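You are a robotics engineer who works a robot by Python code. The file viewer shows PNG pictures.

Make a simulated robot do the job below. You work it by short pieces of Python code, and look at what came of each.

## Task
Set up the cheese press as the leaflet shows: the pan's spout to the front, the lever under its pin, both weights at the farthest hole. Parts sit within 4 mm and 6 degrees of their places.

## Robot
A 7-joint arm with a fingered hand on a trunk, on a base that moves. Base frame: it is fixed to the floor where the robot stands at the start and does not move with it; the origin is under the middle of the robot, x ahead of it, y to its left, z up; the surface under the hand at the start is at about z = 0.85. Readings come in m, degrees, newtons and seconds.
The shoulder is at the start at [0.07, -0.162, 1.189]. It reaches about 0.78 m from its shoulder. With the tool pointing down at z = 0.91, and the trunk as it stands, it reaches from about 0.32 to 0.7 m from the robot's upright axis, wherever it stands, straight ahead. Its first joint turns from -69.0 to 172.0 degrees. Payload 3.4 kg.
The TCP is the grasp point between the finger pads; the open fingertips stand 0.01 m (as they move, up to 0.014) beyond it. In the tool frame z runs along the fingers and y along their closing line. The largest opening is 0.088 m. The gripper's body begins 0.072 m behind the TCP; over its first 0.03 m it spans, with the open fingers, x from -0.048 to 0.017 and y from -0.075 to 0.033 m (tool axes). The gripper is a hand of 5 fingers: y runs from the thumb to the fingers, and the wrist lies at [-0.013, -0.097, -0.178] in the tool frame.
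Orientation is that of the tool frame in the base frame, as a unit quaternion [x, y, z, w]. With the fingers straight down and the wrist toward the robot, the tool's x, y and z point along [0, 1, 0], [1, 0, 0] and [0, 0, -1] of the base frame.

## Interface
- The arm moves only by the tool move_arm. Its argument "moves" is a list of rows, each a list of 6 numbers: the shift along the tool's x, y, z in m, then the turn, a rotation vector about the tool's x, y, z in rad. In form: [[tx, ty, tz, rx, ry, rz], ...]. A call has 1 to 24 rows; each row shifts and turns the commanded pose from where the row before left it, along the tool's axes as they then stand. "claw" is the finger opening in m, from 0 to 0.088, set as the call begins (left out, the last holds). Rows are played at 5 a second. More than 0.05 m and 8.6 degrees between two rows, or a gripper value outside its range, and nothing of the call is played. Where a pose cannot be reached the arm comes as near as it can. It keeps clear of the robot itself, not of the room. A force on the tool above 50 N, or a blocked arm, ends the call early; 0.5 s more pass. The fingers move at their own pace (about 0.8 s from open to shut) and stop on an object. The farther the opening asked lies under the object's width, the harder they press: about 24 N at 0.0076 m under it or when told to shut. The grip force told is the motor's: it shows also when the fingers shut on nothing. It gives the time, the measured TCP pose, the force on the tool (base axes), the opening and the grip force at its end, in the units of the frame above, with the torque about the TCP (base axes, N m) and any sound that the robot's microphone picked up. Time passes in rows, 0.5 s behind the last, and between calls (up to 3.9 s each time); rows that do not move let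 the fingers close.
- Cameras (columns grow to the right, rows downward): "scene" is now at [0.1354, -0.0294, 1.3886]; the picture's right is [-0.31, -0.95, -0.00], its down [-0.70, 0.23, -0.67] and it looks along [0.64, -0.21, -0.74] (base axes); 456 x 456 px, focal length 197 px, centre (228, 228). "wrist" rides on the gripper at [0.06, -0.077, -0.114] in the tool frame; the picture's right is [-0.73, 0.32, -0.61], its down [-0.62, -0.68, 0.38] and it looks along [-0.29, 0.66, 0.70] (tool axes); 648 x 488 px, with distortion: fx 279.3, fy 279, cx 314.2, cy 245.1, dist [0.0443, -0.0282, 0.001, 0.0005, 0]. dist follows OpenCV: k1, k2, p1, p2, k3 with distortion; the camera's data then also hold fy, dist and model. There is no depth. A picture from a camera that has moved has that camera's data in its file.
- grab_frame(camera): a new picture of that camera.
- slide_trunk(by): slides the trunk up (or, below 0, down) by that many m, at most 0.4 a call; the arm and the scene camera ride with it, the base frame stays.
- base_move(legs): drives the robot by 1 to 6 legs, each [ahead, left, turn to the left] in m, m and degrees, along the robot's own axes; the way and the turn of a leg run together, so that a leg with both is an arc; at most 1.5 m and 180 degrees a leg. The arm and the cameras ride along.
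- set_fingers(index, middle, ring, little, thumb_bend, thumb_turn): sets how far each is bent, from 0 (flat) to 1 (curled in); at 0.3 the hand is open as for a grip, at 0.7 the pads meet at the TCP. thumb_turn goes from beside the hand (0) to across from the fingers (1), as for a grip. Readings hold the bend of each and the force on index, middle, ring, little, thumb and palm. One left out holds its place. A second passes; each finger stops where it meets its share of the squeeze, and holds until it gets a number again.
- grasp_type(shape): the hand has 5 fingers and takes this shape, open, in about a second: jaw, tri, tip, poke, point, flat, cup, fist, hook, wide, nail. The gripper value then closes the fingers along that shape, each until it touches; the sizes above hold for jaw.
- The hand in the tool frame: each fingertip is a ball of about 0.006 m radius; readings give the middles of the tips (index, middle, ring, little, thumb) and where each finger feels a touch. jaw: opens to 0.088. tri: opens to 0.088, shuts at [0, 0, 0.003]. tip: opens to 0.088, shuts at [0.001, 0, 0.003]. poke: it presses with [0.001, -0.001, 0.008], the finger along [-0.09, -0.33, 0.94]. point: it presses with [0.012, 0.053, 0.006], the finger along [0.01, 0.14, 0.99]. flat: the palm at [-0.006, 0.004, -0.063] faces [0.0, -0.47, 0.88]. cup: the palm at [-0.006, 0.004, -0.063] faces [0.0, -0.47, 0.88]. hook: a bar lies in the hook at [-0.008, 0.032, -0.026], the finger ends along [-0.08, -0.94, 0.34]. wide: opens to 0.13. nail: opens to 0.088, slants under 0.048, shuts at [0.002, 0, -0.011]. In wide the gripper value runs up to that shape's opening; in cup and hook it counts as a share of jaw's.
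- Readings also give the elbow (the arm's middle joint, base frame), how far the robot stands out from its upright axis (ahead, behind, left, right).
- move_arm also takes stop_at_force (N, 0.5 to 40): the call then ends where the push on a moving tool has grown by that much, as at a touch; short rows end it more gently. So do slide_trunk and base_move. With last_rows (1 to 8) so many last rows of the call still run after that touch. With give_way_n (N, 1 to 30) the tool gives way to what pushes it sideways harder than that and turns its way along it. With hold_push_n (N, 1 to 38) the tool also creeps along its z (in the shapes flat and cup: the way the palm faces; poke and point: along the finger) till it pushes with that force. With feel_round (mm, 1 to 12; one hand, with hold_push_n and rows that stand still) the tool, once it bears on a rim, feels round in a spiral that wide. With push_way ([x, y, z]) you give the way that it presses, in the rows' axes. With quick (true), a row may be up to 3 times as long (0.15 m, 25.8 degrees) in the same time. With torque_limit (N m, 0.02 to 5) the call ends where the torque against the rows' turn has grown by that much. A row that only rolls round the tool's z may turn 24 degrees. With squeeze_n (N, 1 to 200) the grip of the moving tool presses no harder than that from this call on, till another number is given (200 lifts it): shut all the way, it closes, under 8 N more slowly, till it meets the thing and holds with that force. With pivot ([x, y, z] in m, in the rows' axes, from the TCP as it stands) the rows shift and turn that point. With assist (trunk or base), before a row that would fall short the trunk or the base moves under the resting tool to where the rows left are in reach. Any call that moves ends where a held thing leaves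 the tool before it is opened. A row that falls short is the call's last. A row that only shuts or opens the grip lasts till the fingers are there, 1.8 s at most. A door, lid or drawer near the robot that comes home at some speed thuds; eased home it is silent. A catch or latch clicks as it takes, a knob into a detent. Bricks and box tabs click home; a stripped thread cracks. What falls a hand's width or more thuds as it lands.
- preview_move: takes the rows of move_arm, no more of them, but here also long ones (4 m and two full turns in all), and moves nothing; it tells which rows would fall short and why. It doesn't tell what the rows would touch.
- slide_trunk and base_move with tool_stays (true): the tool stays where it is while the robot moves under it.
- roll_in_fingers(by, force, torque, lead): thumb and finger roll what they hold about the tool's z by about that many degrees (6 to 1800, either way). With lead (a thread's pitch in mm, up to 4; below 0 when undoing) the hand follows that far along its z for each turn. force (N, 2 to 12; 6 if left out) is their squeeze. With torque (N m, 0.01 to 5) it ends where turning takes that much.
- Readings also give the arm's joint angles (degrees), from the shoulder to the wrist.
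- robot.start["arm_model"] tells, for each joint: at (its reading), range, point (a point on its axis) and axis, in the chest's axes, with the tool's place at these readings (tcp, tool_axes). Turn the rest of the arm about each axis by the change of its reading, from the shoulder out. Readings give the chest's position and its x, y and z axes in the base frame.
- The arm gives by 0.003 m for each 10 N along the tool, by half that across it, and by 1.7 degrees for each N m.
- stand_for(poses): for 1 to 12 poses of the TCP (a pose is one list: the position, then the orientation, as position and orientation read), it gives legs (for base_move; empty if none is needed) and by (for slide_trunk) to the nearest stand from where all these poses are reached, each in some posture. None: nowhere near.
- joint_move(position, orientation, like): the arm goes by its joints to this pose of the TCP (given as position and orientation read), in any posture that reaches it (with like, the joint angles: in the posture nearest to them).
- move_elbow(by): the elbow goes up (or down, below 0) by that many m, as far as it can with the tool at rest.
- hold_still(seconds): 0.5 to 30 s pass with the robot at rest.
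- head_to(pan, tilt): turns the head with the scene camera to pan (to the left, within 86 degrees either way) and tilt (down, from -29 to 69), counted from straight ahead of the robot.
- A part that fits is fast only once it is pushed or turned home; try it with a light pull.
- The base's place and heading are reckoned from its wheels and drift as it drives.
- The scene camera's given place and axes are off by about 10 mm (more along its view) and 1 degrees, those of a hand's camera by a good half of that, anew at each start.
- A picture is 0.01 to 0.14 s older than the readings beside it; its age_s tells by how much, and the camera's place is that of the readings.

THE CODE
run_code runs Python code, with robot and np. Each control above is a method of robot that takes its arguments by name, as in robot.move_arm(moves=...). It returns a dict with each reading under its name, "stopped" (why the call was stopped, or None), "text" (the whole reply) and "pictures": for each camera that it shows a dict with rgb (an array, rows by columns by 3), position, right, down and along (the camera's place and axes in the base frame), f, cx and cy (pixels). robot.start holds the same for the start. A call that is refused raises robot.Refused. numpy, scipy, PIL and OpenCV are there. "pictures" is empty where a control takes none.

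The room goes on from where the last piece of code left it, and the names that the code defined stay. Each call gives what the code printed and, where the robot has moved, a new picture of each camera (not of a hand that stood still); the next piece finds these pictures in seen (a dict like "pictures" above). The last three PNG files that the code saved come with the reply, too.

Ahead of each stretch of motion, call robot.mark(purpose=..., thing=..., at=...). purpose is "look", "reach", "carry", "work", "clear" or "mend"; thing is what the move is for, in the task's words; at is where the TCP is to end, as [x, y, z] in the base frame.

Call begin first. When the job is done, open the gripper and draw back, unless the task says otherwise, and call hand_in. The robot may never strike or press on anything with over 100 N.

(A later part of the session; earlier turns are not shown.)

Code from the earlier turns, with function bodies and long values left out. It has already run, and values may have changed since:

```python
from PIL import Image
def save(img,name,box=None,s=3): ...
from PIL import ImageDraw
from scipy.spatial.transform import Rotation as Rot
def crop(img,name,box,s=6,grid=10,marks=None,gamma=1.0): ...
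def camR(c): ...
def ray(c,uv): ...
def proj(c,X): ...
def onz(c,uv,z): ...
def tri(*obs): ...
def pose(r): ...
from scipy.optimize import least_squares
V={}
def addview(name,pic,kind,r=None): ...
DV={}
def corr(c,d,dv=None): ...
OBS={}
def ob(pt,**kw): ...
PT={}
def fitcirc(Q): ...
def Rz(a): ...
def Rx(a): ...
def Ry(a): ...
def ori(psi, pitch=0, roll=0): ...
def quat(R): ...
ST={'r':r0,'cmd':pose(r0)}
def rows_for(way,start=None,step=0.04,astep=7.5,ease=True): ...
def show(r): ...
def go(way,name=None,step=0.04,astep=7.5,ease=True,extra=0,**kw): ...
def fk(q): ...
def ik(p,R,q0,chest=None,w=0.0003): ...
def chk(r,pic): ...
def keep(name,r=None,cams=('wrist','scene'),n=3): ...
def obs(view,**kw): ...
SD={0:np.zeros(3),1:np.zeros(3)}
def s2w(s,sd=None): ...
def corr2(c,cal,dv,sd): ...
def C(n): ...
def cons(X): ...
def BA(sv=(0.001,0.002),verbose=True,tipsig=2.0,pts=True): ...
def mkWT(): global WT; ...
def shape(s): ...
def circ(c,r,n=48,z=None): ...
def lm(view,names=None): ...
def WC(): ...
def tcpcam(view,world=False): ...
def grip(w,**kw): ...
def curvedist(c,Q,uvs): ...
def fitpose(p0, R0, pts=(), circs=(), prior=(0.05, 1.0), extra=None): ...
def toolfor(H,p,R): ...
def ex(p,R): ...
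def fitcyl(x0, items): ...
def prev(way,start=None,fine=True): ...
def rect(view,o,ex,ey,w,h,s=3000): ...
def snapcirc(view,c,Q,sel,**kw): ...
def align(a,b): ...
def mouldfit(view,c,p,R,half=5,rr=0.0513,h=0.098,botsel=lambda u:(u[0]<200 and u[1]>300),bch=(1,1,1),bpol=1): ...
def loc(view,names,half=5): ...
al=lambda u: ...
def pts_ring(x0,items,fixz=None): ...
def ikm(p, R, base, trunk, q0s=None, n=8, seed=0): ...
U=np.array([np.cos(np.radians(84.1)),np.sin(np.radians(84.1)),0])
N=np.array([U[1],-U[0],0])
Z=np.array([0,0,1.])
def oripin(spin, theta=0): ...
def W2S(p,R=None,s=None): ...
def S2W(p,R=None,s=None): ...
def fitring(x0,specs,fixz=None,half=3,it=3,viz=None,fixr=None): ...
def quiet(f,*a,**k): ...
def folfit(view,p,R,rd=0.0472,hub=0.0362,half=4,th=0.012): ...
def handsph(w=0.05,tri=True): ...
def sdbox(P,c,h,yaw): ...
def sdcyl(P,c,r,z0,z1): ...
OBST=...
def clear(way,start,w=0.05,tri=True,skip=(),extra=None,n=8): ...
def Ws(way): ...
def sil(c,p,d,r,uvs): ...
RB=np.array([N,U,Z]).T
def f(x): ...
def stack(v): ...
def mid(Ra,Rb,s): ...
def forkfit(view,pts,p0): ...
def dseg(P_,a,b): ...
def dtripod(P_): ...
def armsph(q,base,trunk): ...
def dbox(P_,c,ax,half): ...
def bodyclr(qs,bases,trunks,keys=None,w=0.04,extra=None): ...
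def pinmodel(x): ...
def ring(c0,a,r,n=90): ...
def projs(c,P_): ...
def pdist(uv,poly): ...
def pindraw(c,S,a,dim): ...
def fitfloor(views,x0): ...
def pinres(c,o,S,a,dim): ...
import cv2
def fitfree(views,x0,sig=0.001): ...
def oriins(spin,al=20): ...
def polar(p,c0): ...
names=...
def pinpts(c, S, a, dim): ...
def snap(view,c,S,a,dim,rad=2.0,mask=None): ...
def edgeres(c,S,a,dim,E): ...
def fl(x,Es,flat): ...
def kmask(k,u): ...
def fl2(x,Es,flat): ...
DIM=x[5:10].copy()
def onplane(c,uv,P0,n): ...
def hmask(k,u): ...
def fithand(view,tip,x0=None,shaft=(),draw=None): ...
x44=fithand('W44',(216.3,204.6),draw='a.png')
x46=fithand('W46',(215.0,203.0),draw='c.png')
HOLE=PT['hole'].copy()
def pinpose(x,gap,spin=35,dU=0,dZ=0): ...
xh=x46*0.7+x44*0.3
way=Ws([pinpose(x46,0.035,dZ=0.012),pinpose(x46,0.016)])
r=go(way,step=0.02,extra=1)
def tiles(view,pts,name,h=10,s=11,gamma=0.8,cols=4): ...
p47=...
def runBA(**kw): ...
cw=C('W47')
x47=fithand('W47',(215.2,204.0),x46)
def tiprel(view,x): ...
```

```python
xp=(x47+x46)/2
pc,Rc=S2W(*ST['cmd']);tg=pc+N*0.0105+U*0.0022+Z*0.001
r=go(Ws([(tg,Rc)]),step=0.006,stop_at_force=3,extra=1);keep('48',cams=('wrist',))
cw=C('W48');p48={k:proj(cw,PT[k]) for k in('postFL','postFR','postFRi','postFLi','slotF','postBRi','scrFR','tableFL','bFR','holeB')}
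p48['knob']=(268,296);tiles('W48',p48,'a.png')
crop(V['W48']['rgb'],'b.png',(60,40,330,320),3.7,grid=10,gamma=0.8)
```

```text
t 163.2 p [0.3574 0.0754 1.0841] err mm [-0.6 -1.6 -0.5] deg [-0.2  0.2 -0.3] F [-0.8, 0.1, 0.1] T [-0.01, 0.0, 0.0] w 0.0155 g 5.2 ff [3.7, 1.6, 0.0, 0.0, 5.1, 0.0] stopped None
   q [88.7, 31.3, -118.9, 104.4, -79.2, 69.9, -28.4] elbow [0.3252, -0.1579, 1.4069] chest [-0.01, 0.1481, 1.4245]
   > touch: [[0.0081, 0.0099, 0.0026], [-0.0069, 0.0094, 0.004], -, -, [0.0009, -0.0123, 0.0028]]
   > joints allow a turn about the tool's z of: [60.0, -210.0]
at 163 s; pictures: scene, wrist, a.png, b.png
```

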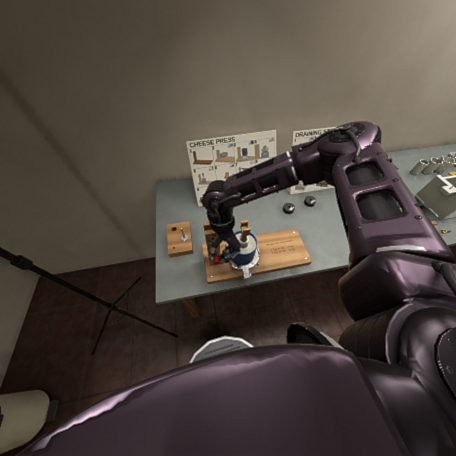

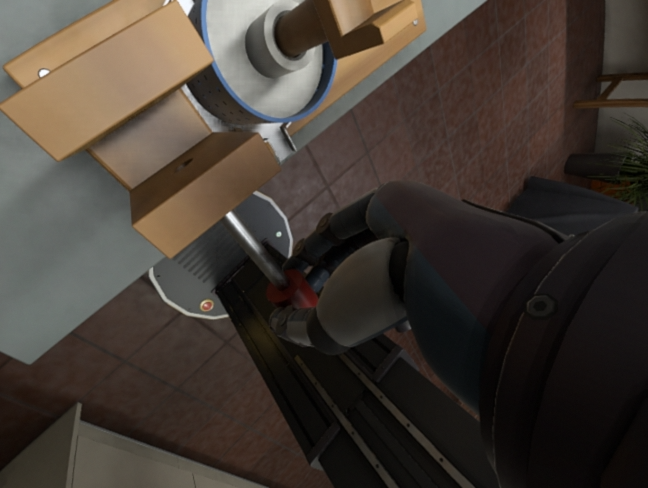

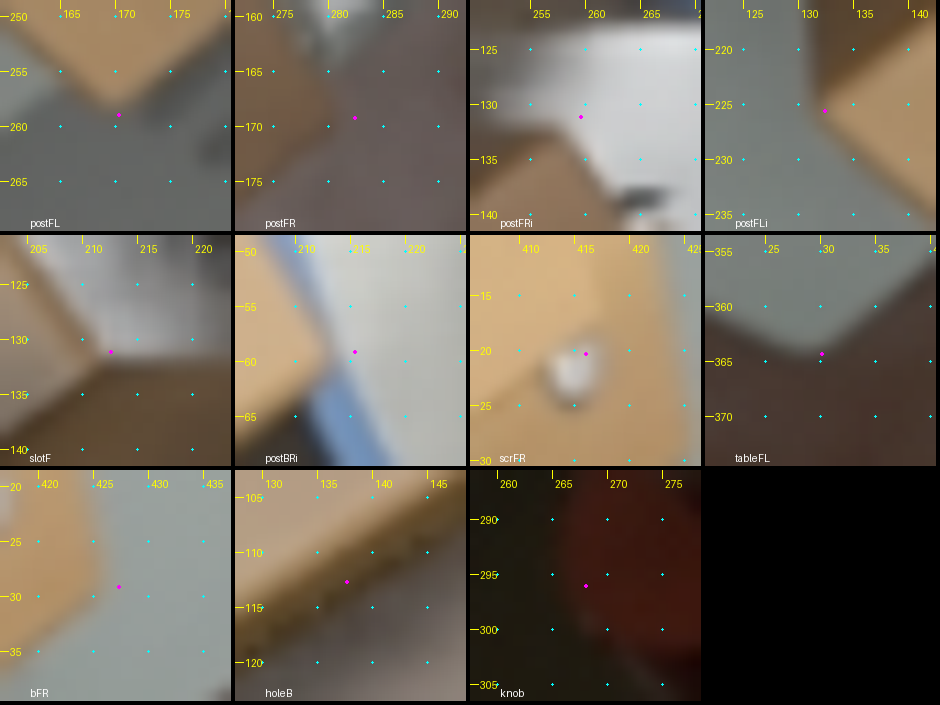

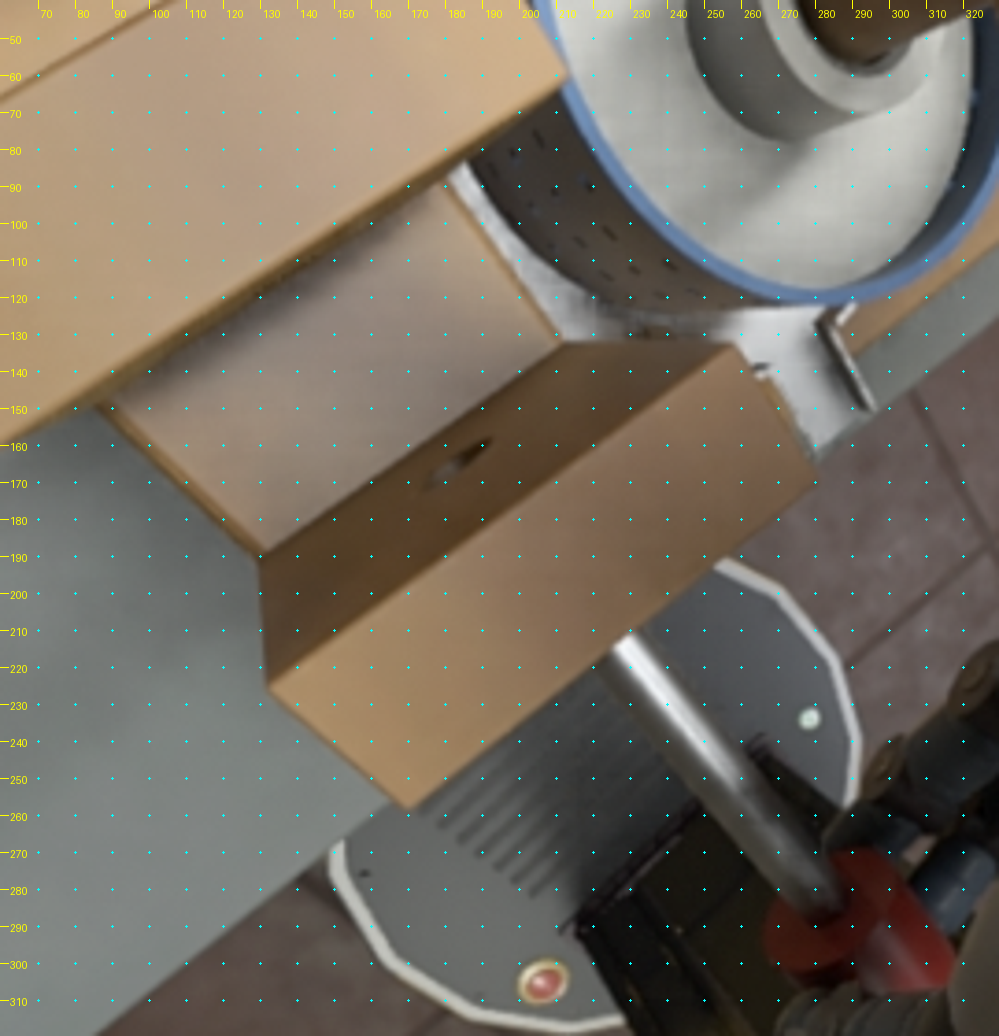

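```python
obs('W48',postFL=(169.9,258.7),postFR=(281.0,170.0),postFRi=(257.7,132.4),postFLi=(131.4,225.6),slotF=(211.7,131.9),postBRi=(213.8,60.2),scrFR=(414.8,21.8),tableFL=(28.8,365.0),bFR=(426.2,30.0))
runBA(verbose=False);wc=WC();cw=C('W48');print({k:(proj(cw,PT[k])-OBS[k]['W48']).round(1).tolist() for k in OBS if 'W48' in OBS[k]},DV['W48']*1000)
x47=fithand('W47',(215.2,204.0),x46)
e,dd=tiprel('W48',x47)
S,a=pinmodel(x47);mk=[proj(wc,m[1]) for m in pinpts(wc,S,a,DIM)]
crop(V['W48']['rgb'],'a.png',(205,195,325,315),8,grid=10,gamma=0.6,marks=mk);crop(V['W47']['rgb'],'b.png',(205,195,325,315),8,grid=10,gamma=0.6,marks=mk)
```

```text
{'postFL': [-0.4, 0.2], 'postFR': [-0.1, -0.1], 'scrFR': [0.1, -0.3], 'bFR': [-0.1, 0.2], 'tableFL': [0.2, -0.1], 'postFRi': [0.3, -0.4], 'postBRi': [0.2, 0.3], 'slotF': [-0.0, -0.1], 'postFLi': [0.0, 0.0]} [ 0.0171 -0.0792  0.6143 -1.7033  0.0166  0.8326]
W47 S [10.1066 -2.0115 -1.9506] ang [ -3.9 -22.6] tip [ 60.9  -5.5 -23.2] sd [0.1 0.4 0.5] n 30 rms 0.52 [(-4.4, 16.1), (-19.7, 14.6), (-10.4, 14.4)]
tip rel hole (N,U,Z) mm [-4.7 -0.3  0.7] dir deg [0.1 0.5]
at 163 s; pictures: a.png, b.png
```

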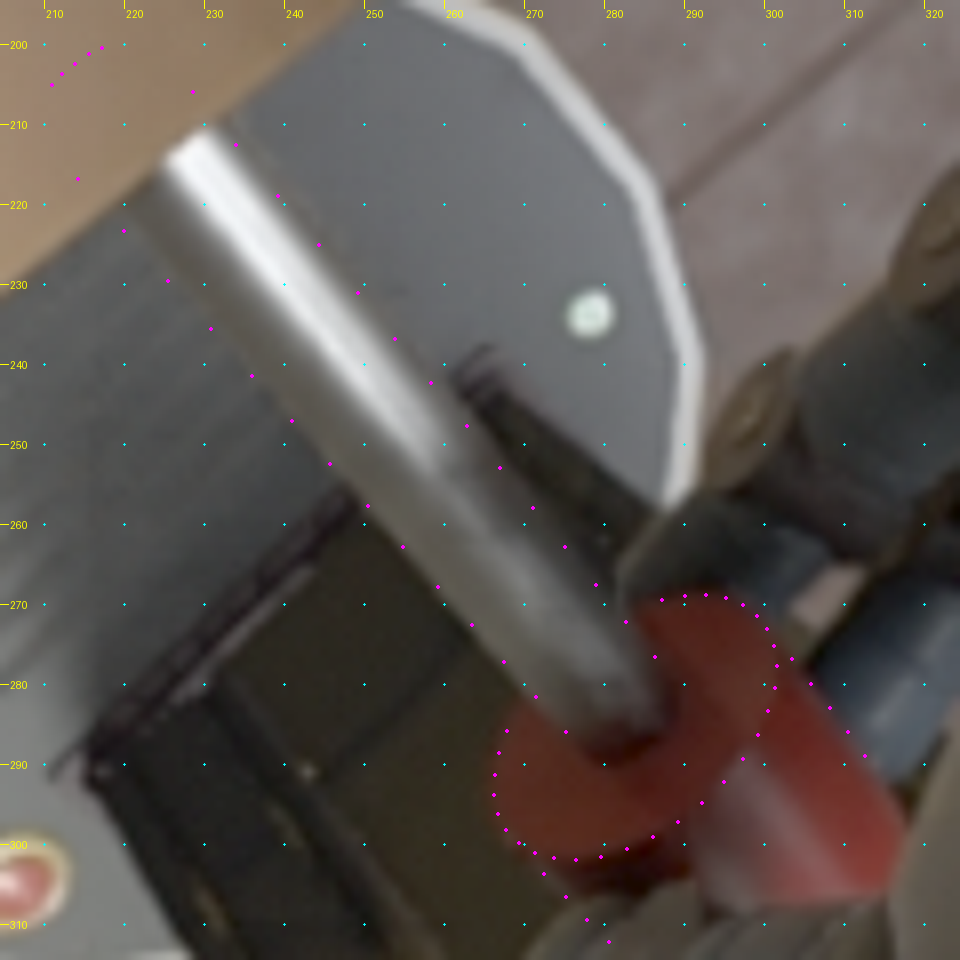

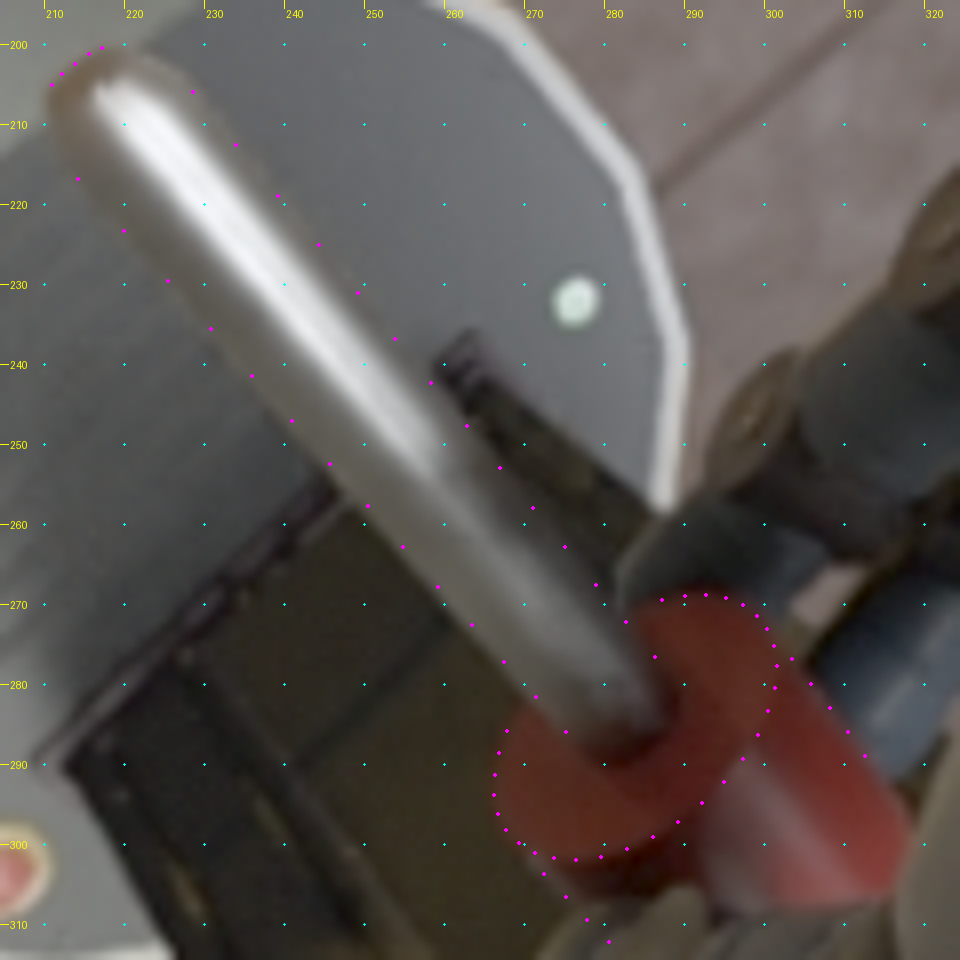

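```python
pc,Rc=S2W(*ST['cmd']);t1=pc+N*0.003+U*0.0009;t2=t1+N*0.026
r=go(Ws([(t1,Rc),(t2,Rc)]),step=0.003,ease=False,stop_at_force=3,extra=1);keep('49',cams=('wrist',));print(r['fingertips'])
crop(V['W49']['rgb'],'b.png',(120,80,400,360),3.6,grid=10,gamma=0.8)
```

```text
t 164.6 p [0.363  0.074  1.0822] err mm [-23.9  -0.7  -2.4] deg [-0.2  0.2 -0.3] F [-1.6, 0.4, 0.0] T [0.01, 0.03, 0.04] w 0.0155 g 5.1 ff [3.8, 1.6, 0.0, 0.0, 5.1, 0.0] stopped stopped in row 5: the force on the tool changed by as much as was asked; the commanded pose now lies on the row's line, as far along as the tool got
   q [88.4, 31.0, -118.6, 102.7, -78.8, 70.4, -29.7] elbow [0.3263, -0.1584, 1.4019] chest [-0.0106, 0.1481, 1.4245]
   > touch: [[0.0083, 0.0096, 0.0032], [-0.0069, 0.0089, 0.0042], -, -, [0.0004, -0.0129, 0.0022]]
   > joints allow a turn about the tool's z of: [60.0, -210.0]
   > stopped in row 5: the force on the tool changed by as much as was asked; the commanded pose now lies on the row's line, as far along as the tool got
[[0.009, 0.0134, 0.0043], [-0.0068, 0.0135, 0.003], [-0.0209, -0.0038, -0.0546], [-0.0315, -0.0045, -0.0585], [0.0001, -0.0157, 0.0033]]
at 165 s; pictures: scene, wrist, b.png
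```

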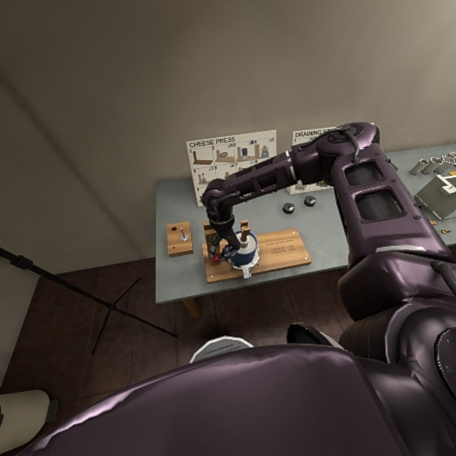

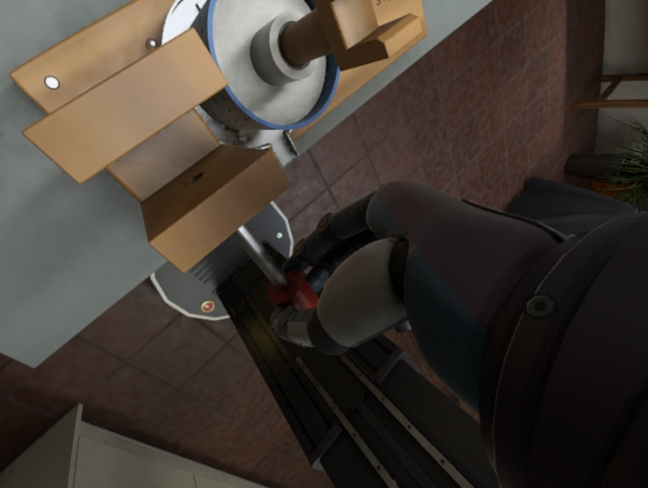

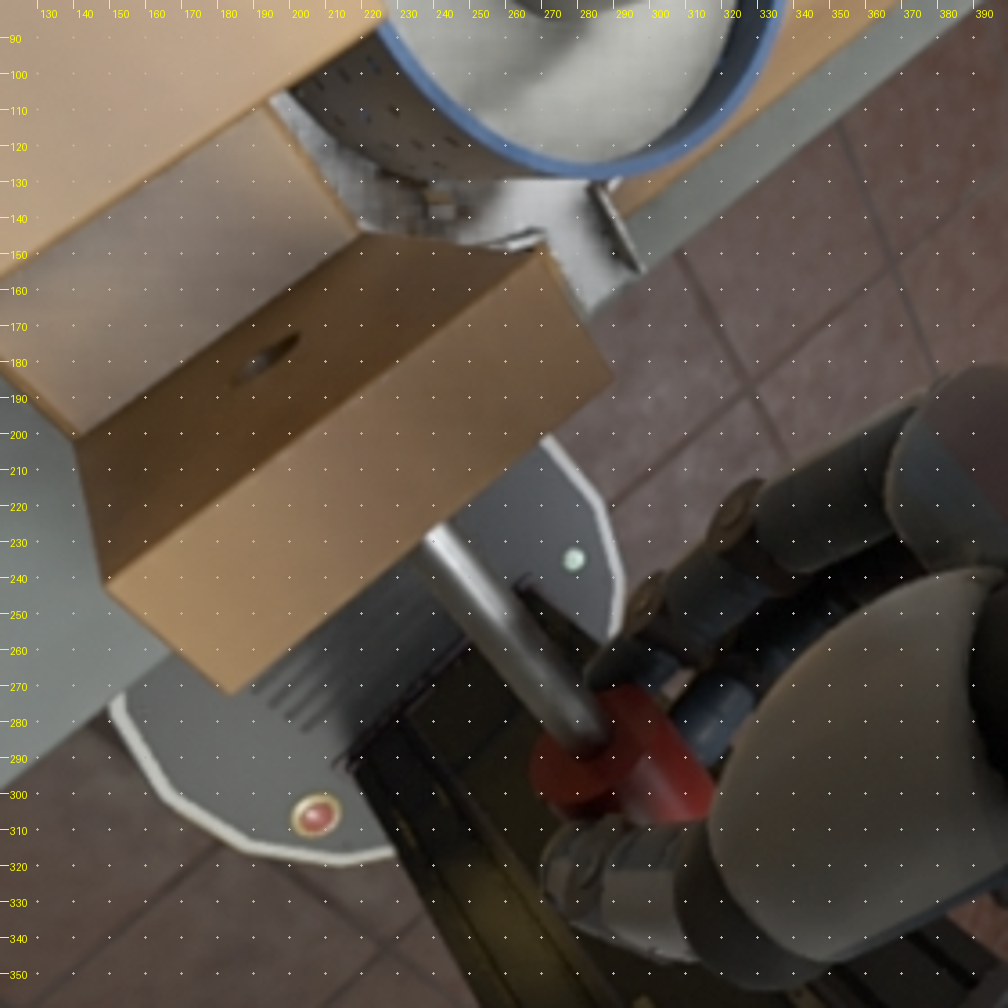

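```python
cw=C('W49');p49={k:proj(cw,PT[k]) for k in('postFL','postFR','postFRi','postFLi','slotF','postBRi','postBR','postBL','tableFL','bFR','scrBL','sBL') if k in PT}
tiles('W49',p49,'a.png');crop(V['W49']['rgb'],'b.png',(205,195,325,315),8,grid=10,gamma=0.6,marks=mk)
```

```text
at 165 s; pictures: a.png, b.png
```

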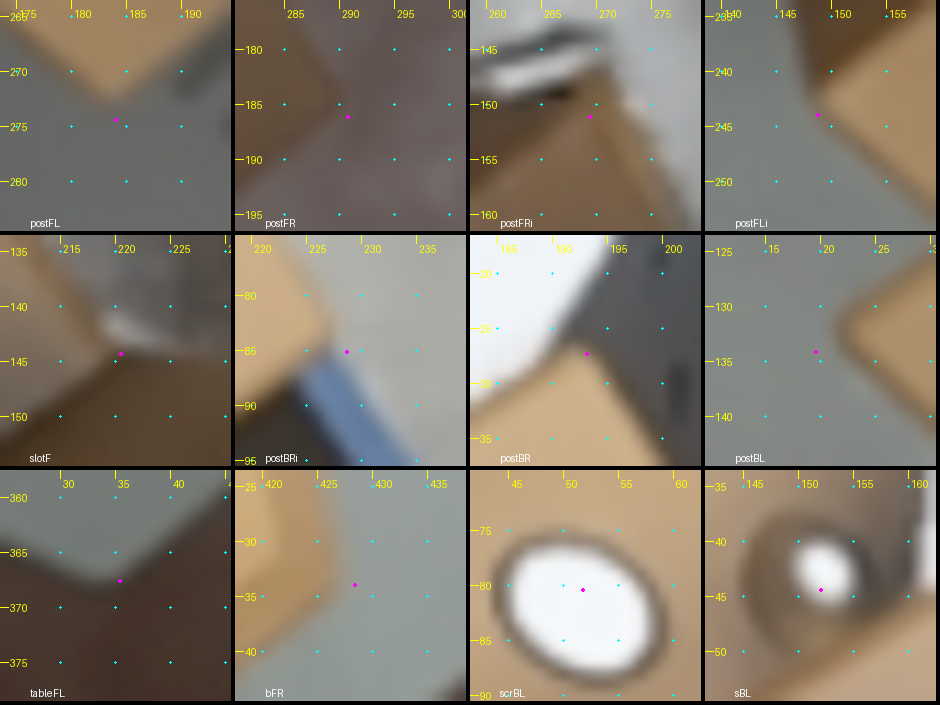

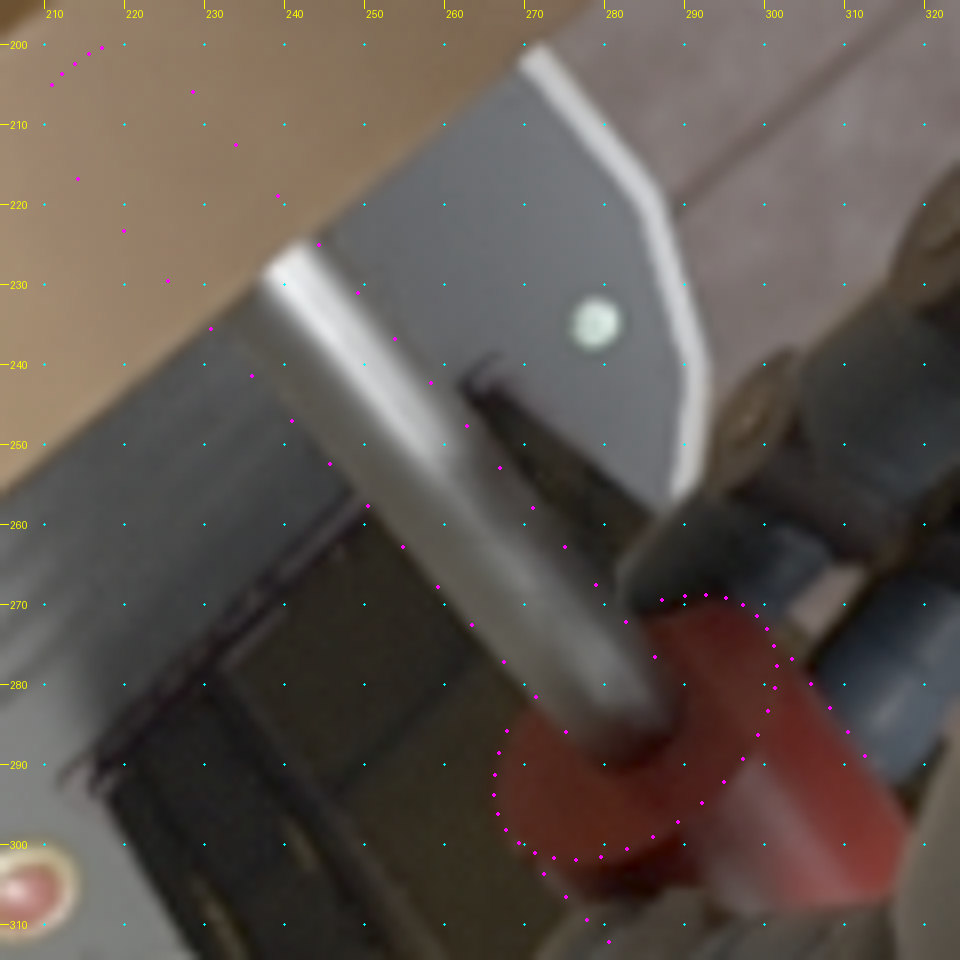

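```python
obs('W49',postFL=(183.5,273.0),postFR=(290.5,185.2),postFLi=(148.0,242.6),postBRi=(228.0,83.8),postBR=(192.6,25.9),postBL=(20.9,132.3),tableFL=(34.0,368.2),bFR=(427.0,34.8),scrBL=(51.5,82.1))
runBA(verbose=False);wc=WC();cw=C('W49');print({k:(proj(cw,PT[k])-OBS[k]['W49']).round(1).tolist() for k in OBS if 'W49' in OBS[k]},DV['W49']*1000)
x47=fithand('W47',(215.2,204.0),x46)
for v in('W47','W48','W49'): tiprel(v,x47)
def fithand2(view,x0,smin,ref):
    # knob edges + shaft edges measured against the same edges in a reference picture
    x=x0.copy();S0,a0=pinmodel(x0);M=pinpts(wc,S0,a0,DIM)
    mk_=lambda k,u:(k=='shaft' and u[1]>smin) or hmask(k,u)
    E0=snap(ref,wc,S0,a0,DIM,rad=2.5,mask=mk_);b0=dict(zip([e[0] for e in E0],edgeres(wc,S0,a0,DIM,E0)))
    for it in range(4):
        S,a=pinmodel(x);E=[e for e in snap(view,wc,S,a,DIM,rad=2.5,mask=mk_) if e[0] in b0];b=np.array([b0[e[0]] for e in E])
        s=least_squares(lambda x:np.r_[(edgeres(wc,*pinmodel(x),DIM,E)-b)/0.3,(x-x0)/[0.001,0.001,0.001,0.03,0.03]],x,loss='cauchy',x_scale=[1e-3]*3+[.02,.02]);x=s.x
    print(view,((x-x0)[:3]*1000).round(2),np.degrees((x-x0)[3:]).round(2),len(E));return x
x48=fithand2('W48',x47,226,'W47');tiprel('W48',x48);x49=fithand2('W49',x47,238,'W47');tiprel('W49',x49)
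print([(k,(RB.T@(PT[k]-PT['hole'])*1000).round(1)) for k in('holeB','postFL','postFR','postFLi','postFRi','postBRi','postBR','slotF')])
print(RB.T@(S2W(*ST['cmd'])[0]-tcpcam('W49',True)[0])*1000)
```

```text
{'postFL': [0.0, 0.1], 'postFR': [-0.3, -0.1], 'postBR': [0.1, 0.2], 'postBL': [-0.2, 0.0], 'bFR': [0.3, -0.0], 'tableFL': [0.2, 0.1], 'postBRi': [0.1, 0.1], 'scrBL': [-0.1, -0.3], 'postFLi': [0.2, -0.1]} [-0.2365  0.3691  0.3254 -2.6917 -0.5257  0.9238]
W47 S [10.0438 -2.0545 -1.9334] ang [ -3.9 -22.6] tip [ 60.9  -5.5 -23.2] sd [0.1 0.4 0.5] n 30 rms 0.52 [(-4.3, 16.1), (-19.6, 14.7), (-10.3, 14.4)]
tip rel hole (N,U,Z) mm [-15.3  -2.2  -0.9] dir deg [0.1 0.4]
tip rel hole (N,U,Z) mm [-4.7 -0.3  0.7] dir deg [0.1 0.5]
tip rel hole (N,U,Z) mm [ 1.3 -0.6 -0.1] dir deg [0.1 0.5]
W48 [ 0.13 -0.03  0.  ] [ 0.65 -0.67] 43
tip rel hole (N,U,Z) mm [-4.5 -1.1  0.9] dir deg [-0.8  0.7]
W49 [-0.58 -0.14  0.05] [ 1.36 -0.59] 37
tip rel hole (N,U,Z) mm [ 0.7 -1.8 -0.1] dir deg [-1.3  0.3]
[('holeB', array([33.8, -0. , -0. ])), ('postFL', array([-0.2, 22.1, 30.2])), ('postFR', array([  0. , -22.4,  30. ])), ('postFLi', array([13.4, 22.1, 30. ])), ('postFRi', array([ 13.7, -22.3,  30.3])), ('postBRi', array([ 33.9, -22.3,  30.1])), ('postBR', array([ 47.7, -22.2,  30.3])), ('slotF', array([ 13.8, -22. , -26.5]))]
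[-2.1786  0.4412 -1.1433]
at 165 s; pictures: none, as the robot has not moved
```

```python
def online(r,p0,d):
    p=S2W(pose(r)[0]);return p0+d*((p-p0)@d)
pc=online(r,t1,N);ST['cmd']=W2S(pc,Rc)
robot.mark(purpose='mend',thing='pin',at=(pc+N*0.024).tolist())
t0=pc-N*0.004+U*0.0022;t1=t0
r=go(Ws([(t0,Rc)]),ease=False)
t2=t1+N*0.028
r=go(Ws([(t2,Rc)]),step=0.0025,ease=False,stop_at_force=3,extra=1);keep('50',cams=('wrist',));print(r['fingertips'])
if r['stopped']: ST['cmd']=W2S(online(r,t1,N),Rc)
crop(V['W50']['rgb'],'b.png',(120,80,400,360),3.6,grid=10,gamma=0.8)
```

```text
t 165.2 p [0.3594 0.0783 1.0847] err mm [-0.2 -1.7  0.1] deg [-0.3  0.2 -0.2] F [-0.3, -0.2, 0.6] T [0.02, 0.01, 0.03] w 0.0155 g 4.9 ff [3.8, 1.5, 0.0, 0.0, 5.2, 0.1] stopped None
   q [88.5, 30.9, -118.6, 103.7, -79.0, 70.3, -28.7] elbow [0.3258, -0.1584, 1.4045] chest [-0.0101, 0.1481, 1.4245]
   > touch: [[0.0079, 0.0087, 0.0027], [-0.0068, 0.0093, 0.004], -, -, [0.0009, -0.012, 0.0035]]
   > joints allow a turn about the tool's z of: [60.0, -210.0]
t 166.7 p [0.3636 0.0764 1.0836] err mm [-23.9  -0.5  -1. ] deg [-0.2  0.2 -0.2] F [-1.1, 0.1, -0.9] T [0.0, 0.0, 0.01] w 0.0155 g 4.9 ff [3.6, 1.6, 0.0, 0.0, 5.1, 0.0] stopped stopped in row 5: the force on the tool changed by as much as was asked; the commanded pose now lies on the row's line, as far along as the tool got
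   q [88.3, 30.8, -118.3, 102.6, -78.7, 70.6, -29.6] elbow [0.3265, -0.1584, 1.4008] chest [-0.0104, 0.1481, 1.4245]
   > touch: [[0.0076, 0.0094, 0.0027], [-0.0081, 0.0089, 0.0049], -, -, [-0.0008, -0.0117, 0.0035]]
   > joints allow a turn about the tool's z of: [60.0, -210.0]
   > stopped in row 5: the force on the tool changed by as much as was asked; the commanded pose now lies on the row's line, as far along as the tool got
[[0.009, 0.0134, 0.0043], [-0.0068, 0.0135, 0.003], [-0.0209, -0.0038, -0.0546], [-0.0315, -0.0045, -0.0585], [0.0001, -0.0157, 0.0033]]
at 167 s; pictures: scene, wrist, b.png
```

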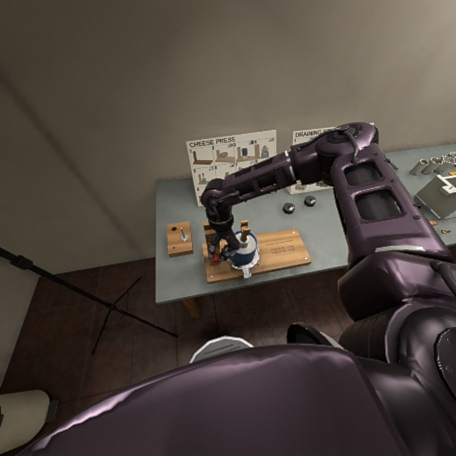

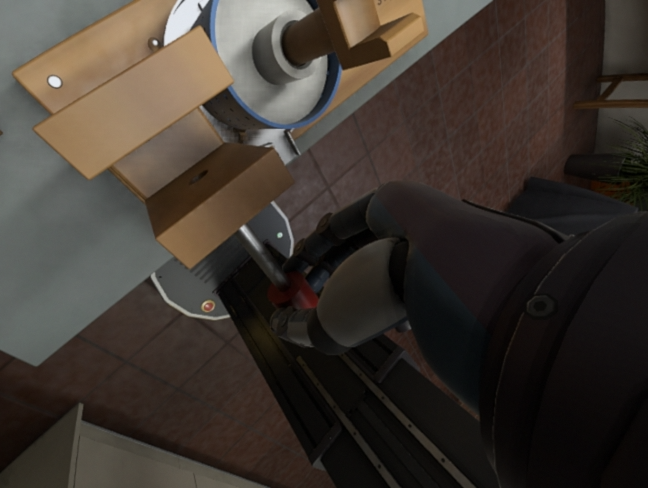

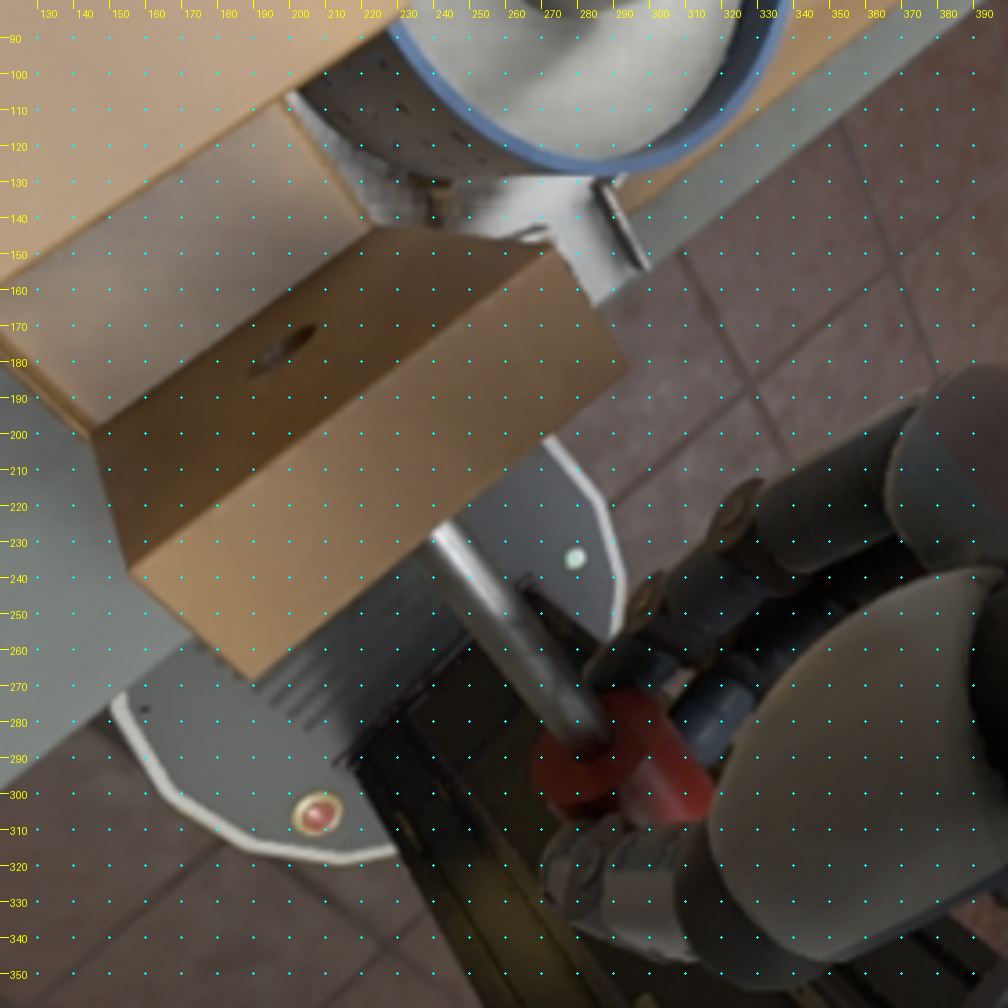

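```python
def track(view,ref,keys,h=7):
    # follow marks from a near picture by patch matching
    out={};A=V[ref]['rgb'].astype(np.float32);B=V[view]['rgb'].astype(np.float32)
    for k in keys:
        u0=OBS[k][ref];g=proj(C(view),PT[k])+(u0-proj(C(ref),PT[k]));T=cv2.getRectSubPix(A,(2*h+1,2*h+1),tuple(map(float,u0)));best=None
        for st,n in((0.5,8),(0.1,5)):
            c0=g if best is None else best[1]
            for dx in np.arange(-n,n+1)*st:
                for dy in np.arange(-n,n+1)*st:
                    P_=cv2.getRectSubPix(B,(2*h+1,2*h+1),(float(c0[0]+dx),float(c0[1]+dy)));d=P_-T;e=((d-d.mean((0,1)))**2).mean()
                    if best is None or e<best[0]:best=(e,c0+[dx,dy])
        out[k]=best[1]
    return out
o=track('W50','W49',['postFL','postFR','postFLi','postBRi','postBR','postBL','tableFL','bFR','scrBL'],h=5);tiles('W50',o,'a.png')
obs('W50',**o);runBA(verbose=False);wc=WC();cw=C('W50');print({k:(proj(cw,PT[k])-OBS[k]['W50']).round(1).tolist() for k in OBS if 'W50' in OBS[k]},DV['W50']*1000)
x47=fithand('W47',(215.2,204.0),x46);x49=fithand2('W49',x47,238,'W47');tiprel('W49',x49);tiprel('W50',x47);x50=fithand2('W50',x47,238,'W47');tiprel('W50',x50)
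crop(V['W50']['rgb'],'b.png',(205,195,325,315),8,grid=10,gamma=0.6,marks=mk)
crop(V['W50']['rgb'],'c.png',(180,160,220,195),24,grid=5,gamma=0.5)
```

```text
{'postFL': [-0.4, -0.2], 'postFR': [-0.7, -0.0], 'postBR': [0.8, 2.1], 'postBL': [-0.5, 0.1], 'bFR': [-0.0, -0.3], 'tableFL': [0.3, 0.1], 'postBRi': [1.9, -2.0], 'scrBL': [-0.2, -0.1], 'postFLi': [-0.3, 0.1]} [ 0.0166  0.0768  1.511  -0.7272 -1.5527 -0.1248]
W47 S [ 9.999  -2.1669 -1.9411] ang [ -3.9 -22.6] tip [ 60.8  -5.7 -23.2] sd [0.1 0.4 0.5] n 30 rms 0.5 [(-4.3, 16.2), (-19.6, 14.8), (-10.3, 14.2)]
W49 [-0.58 -0.12  0.07] [ 1.33 -0.62] 37
tip rel hole (N,U,Z) mm [ 0.7 -1.9 -0.1] dir deg [-1.2  0.3]
tip rel hole (N,U,Z) mm [1.5 1.3 0.4] dir deg [0.1 0.5]
W50 [-0.89 -0.1   0.12] [ 2.19 -1.24] 41
tip rel hole (N,U,Z) mm [ 0.6 -1.   0.5] dir deg [-2.3  0.3]
at 167 s; pictures: a.png, b.png, c.png
```

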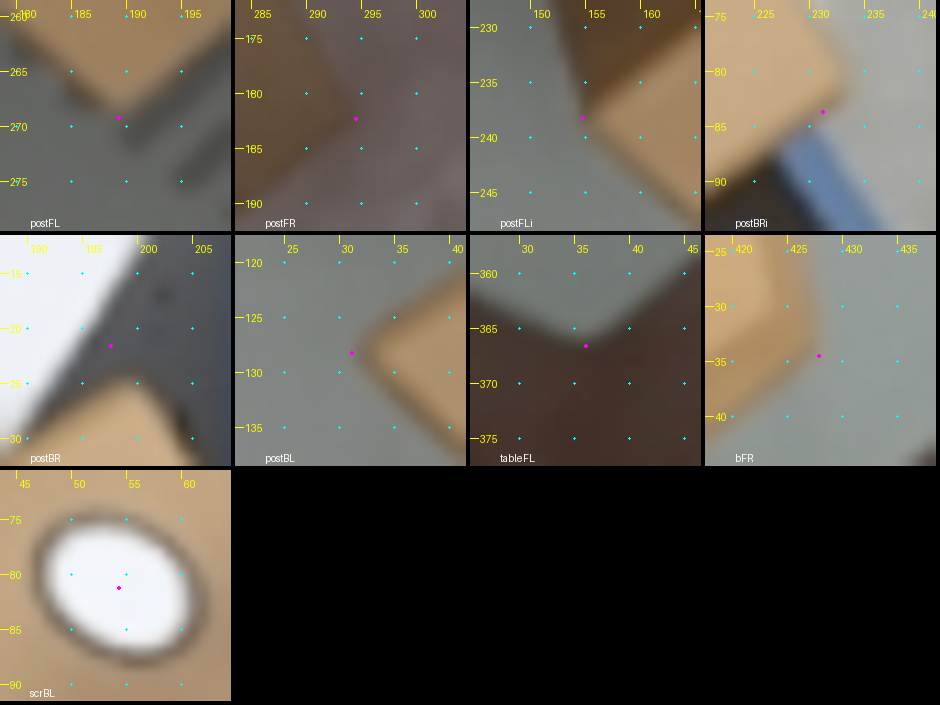

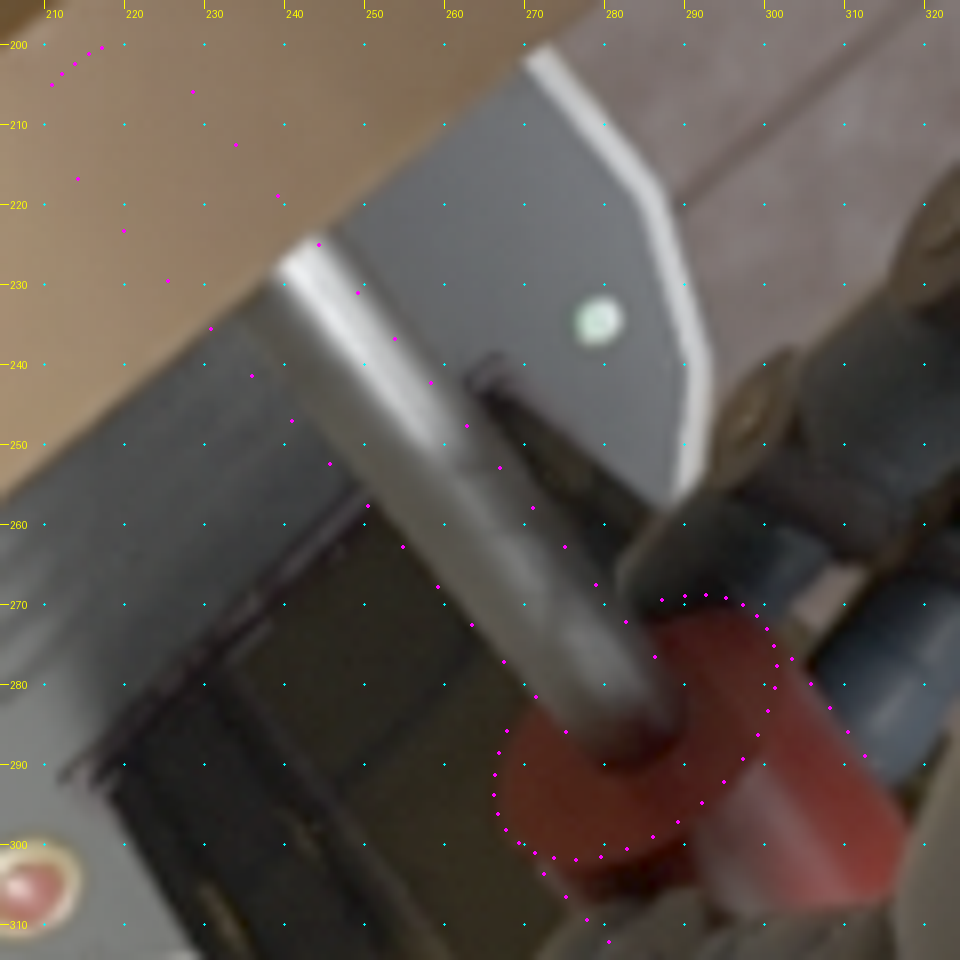

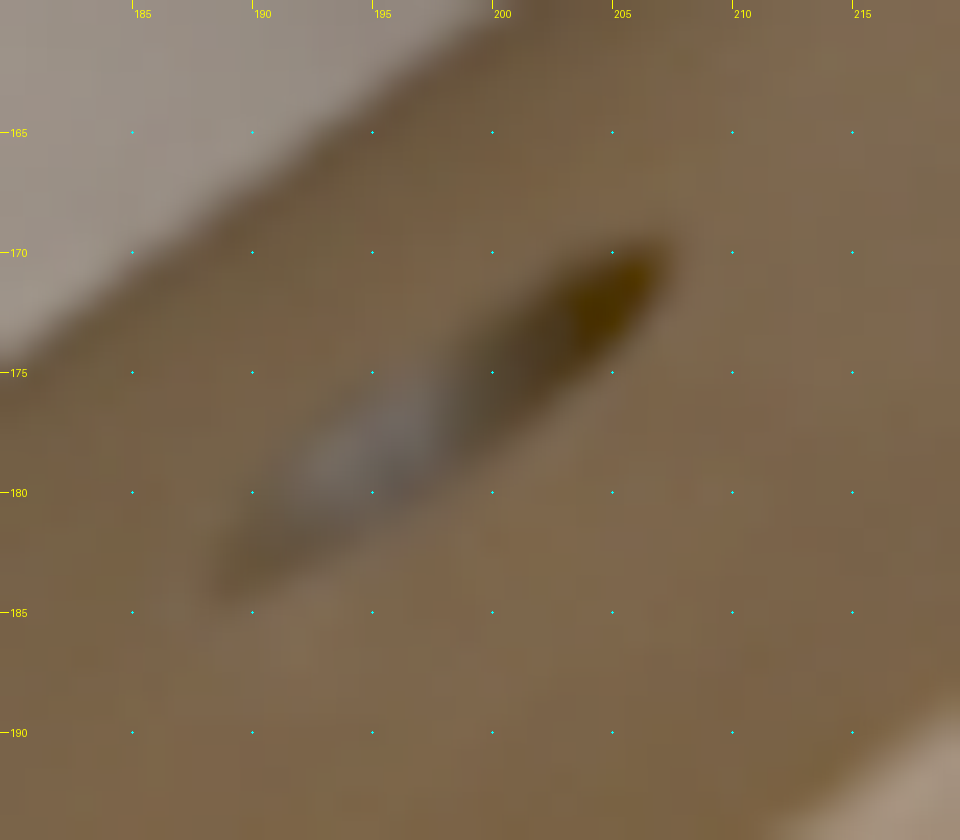

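```python
obs('W50',postBRi=(233.8,81.2),postBR=(199.6,24.2));runBA(verbose=False);wc=WC();cw=C('W50')
print({k:(proj(cw,PT[k])-OBS[k]['W50']).round(1).tolist() for k in OBS if 'W50' in OBS[k]})
x47=fithand('W47',(215.2,204.0),x46)
def scan(view,x0,smin,ref):
    S0,a0=pinmodel(x0);mk_=lambda k,u:(k=='shaft' and u[1]>smin) or hmask(k,u)
    E0=snap(ref,wc,S0,a0,DIM,rad=2.5,mask=mk_);b0=dict(zip([e[0] for e in E0],edgeres(wc,S0,a0,DIM,E0)))
    x=fithand2(view,x0,smin,ref);S,a=pinmodel(x);E=[e for e in snap(view,wc,S,a,DIM,rad=2.0,mask=mk_) if e[0] in b0];b=np.array([b0[e[0]] for e in E])
    for dp in(-3,-2,-1,0,1,2):
        g=lambda y:np.r_[y,x0[4]+np.radians(dp)]
        s=least_squares(lambda y:np.r_[(edgeres(wc,*pinmodel(g(y)),DIM,E)-b)/0.3,(y-x0[:4])/[0.002,0.0007,0.0007,0.1]],x[:4],loss='cauchy',x_scale=[1e-3]*3+[.02])
        print(dp,round(s.cost,1),((s.x-x0[:4])[:3]*1000).round(1),np.degrees(s.x[3]-x0[3]).round(1),end=' ');tiprel(view,g(s.x))
scan('W49',x47,238,'W47');scan('W50',x47,238,'W47')
```

```text
{'postFL': [-0.1, -0.2], 'postFR': [-0.2, -0.0], 'postBR': [0.1, -0.1], 'postBL': [-0.1, 0.0], 'bFR': [0.1, -0.1], 'tableFL': [0.1, 0.1], 'postBRi': [0.2, 0.2], 'scrBL': [-0.1, -0.2], 'postFLi': [0.1, 0.1]}
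W47 S [10.0006 -2.1696 -1.949 ] ang [ -3.9 -22.6] tip [ 60.8  -5.7 -23.2] sd [0.1 0.4 0.5] n 30 rms 0.54 [(-4.3, 16.2), (-19.6, 14.8), (-10.3, 14.2)]
W49 [-0.6  -0.07  0.15] [ 1.33 -0.67] 37
-3 14.7 [-0.8  0.7  1.1] -1.1 tip rel hole (N,U,Z) mm [-0.1 -1.6  1.8] dir deg [-0.9  3.5]
-2 10.7 [-0.8  0.4  0.8] -0.1 tip rel hole (N,U,Z) mm [ 0.2 -1.7  1. ] dir deg [-1.1  2.1]
-1 8.0 [-0.6  0.   0.3] 1.0 tip rel hole (N,U,Z) mm [ 0.6 -1.8  0.2] dir deg [-1.2  0.8]
0 8.3 [-0.6 -0.3 -0.1] 1.9 tip rel hole (N,U,Z) mm [ 0.8 -1.9 -0.7] dir deg [-1.3 -0.5]
1 11.3 [-0.6 -0.5 -0.4] 2.8 tip rel hole (N,U,Z) mm [ 0.9 -1.9 -1.6] dir deg [-1.4 -1.8]
2 15.7 [-0.6 -0.6 -0.5] 3.6 tip rel hole (N,U,Z) mm [ 0.8 -2.  -2.6] dir deg [-1.5 -3.1]
W50 [-0.9  -0.07  0.17] [ 2.19 -1.23] 41
-3 14.2 [-0.9  0.4  0.6] 0.4 tip rel hole (N,U,Z) mm [ 0.4 -0.7  2.1] dir deg [-2.   2.7]
-2 11.4 [-0.9  0.1  0.4] 1.5 tip rel hole (N,U,Z) mm [ 0.5 -0.8  1.1] dir deg [-2.2  1.3]
-1 10.6 [-0.9 -0.2  0.1] 2.5 tip rel hole (N,U,Z) mm [ 0.7 -0.9  0.2] dir deg [-2.3 -0. ]
0 12.0 [-0.9 -0.3 -0.1] 3.4 tip rel hole (N,U,Z) mm [ 0.7 -1.  -0.9] dir deg [-2.5 -1.3]
1 14.2 [-1.  -0.4 -0.2] 4.2 tip rel hole (N,U,Z) mm [ 0.7 -1.1 -2. ] dir deg [-2.5 -2.6]
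2 17.6 [-0.9 -0.5 -0.4] 5.0 tip rel hole (N,U,Z) mm [ 0.8 -1.1 -2.9] dir deg [-2.5 -3.8]
at 167 s; pictures: none, as the robot has not moved
```

```python
pc,_=S2W(*ST['cmd'])
t0=pc-N*0.003;t1=t0-N*0.001+U*0.001+Z*0.002;t2=t1+N*0.028
r=go(Ws([(t0,Rc),(t1,Rc),(t2,Rc)]),step=0.0025,ease=False,stop_at_force=3.5,extra=1);keep('51',cams=('wrist',));print(r['fingertips'])
if r['stopped']: ST['cmd']=W2S(online(r,t1,N),Rc)
crop(V['W51']['rgb'],'b.png',(120,80,400,360),3.6,grid=10,gamma=0.8)
```

```text
t 169.9 p [0.3884 0.0754 1.0862] err mm [ 0.5 -2.4 -0.4] deg [-0.2  0.2 -0.2] F [-0.5, 0.1, -1.0] T [0.0, 0.02, 0.01] w 0.0155 g 4.9 ff [3.9, 1.5, 0.1, 0.1, 5.0, 0.0] stopped None
   q [89.8, 28.3, -120.1, 96.1, -74.7, 70.4, -35.1] elbow [0.3338, -0.1468, 1.4113] chest [-0.0102, 0.1495, 1.4271]
   > touch: [[0.0079, 0.0092, 0.0031], [-0.0065, 0.0089, 0.0036], -, -, [0.0009, -0.0121, 0.0026]]
   > joints allow a turn about the tool's z of: [50.0, -210.0]
[[0.009, 0.0134, 0.0043], [-0.0068, 0.0135, 0.003], [-0.0209, -0.0038, -0.0546], [-0.0315, -0.0045, -0.0585], [0.0001, -0.0157, 0.0033]]
at 170 s; pictures: scene, wrist, b.png
```

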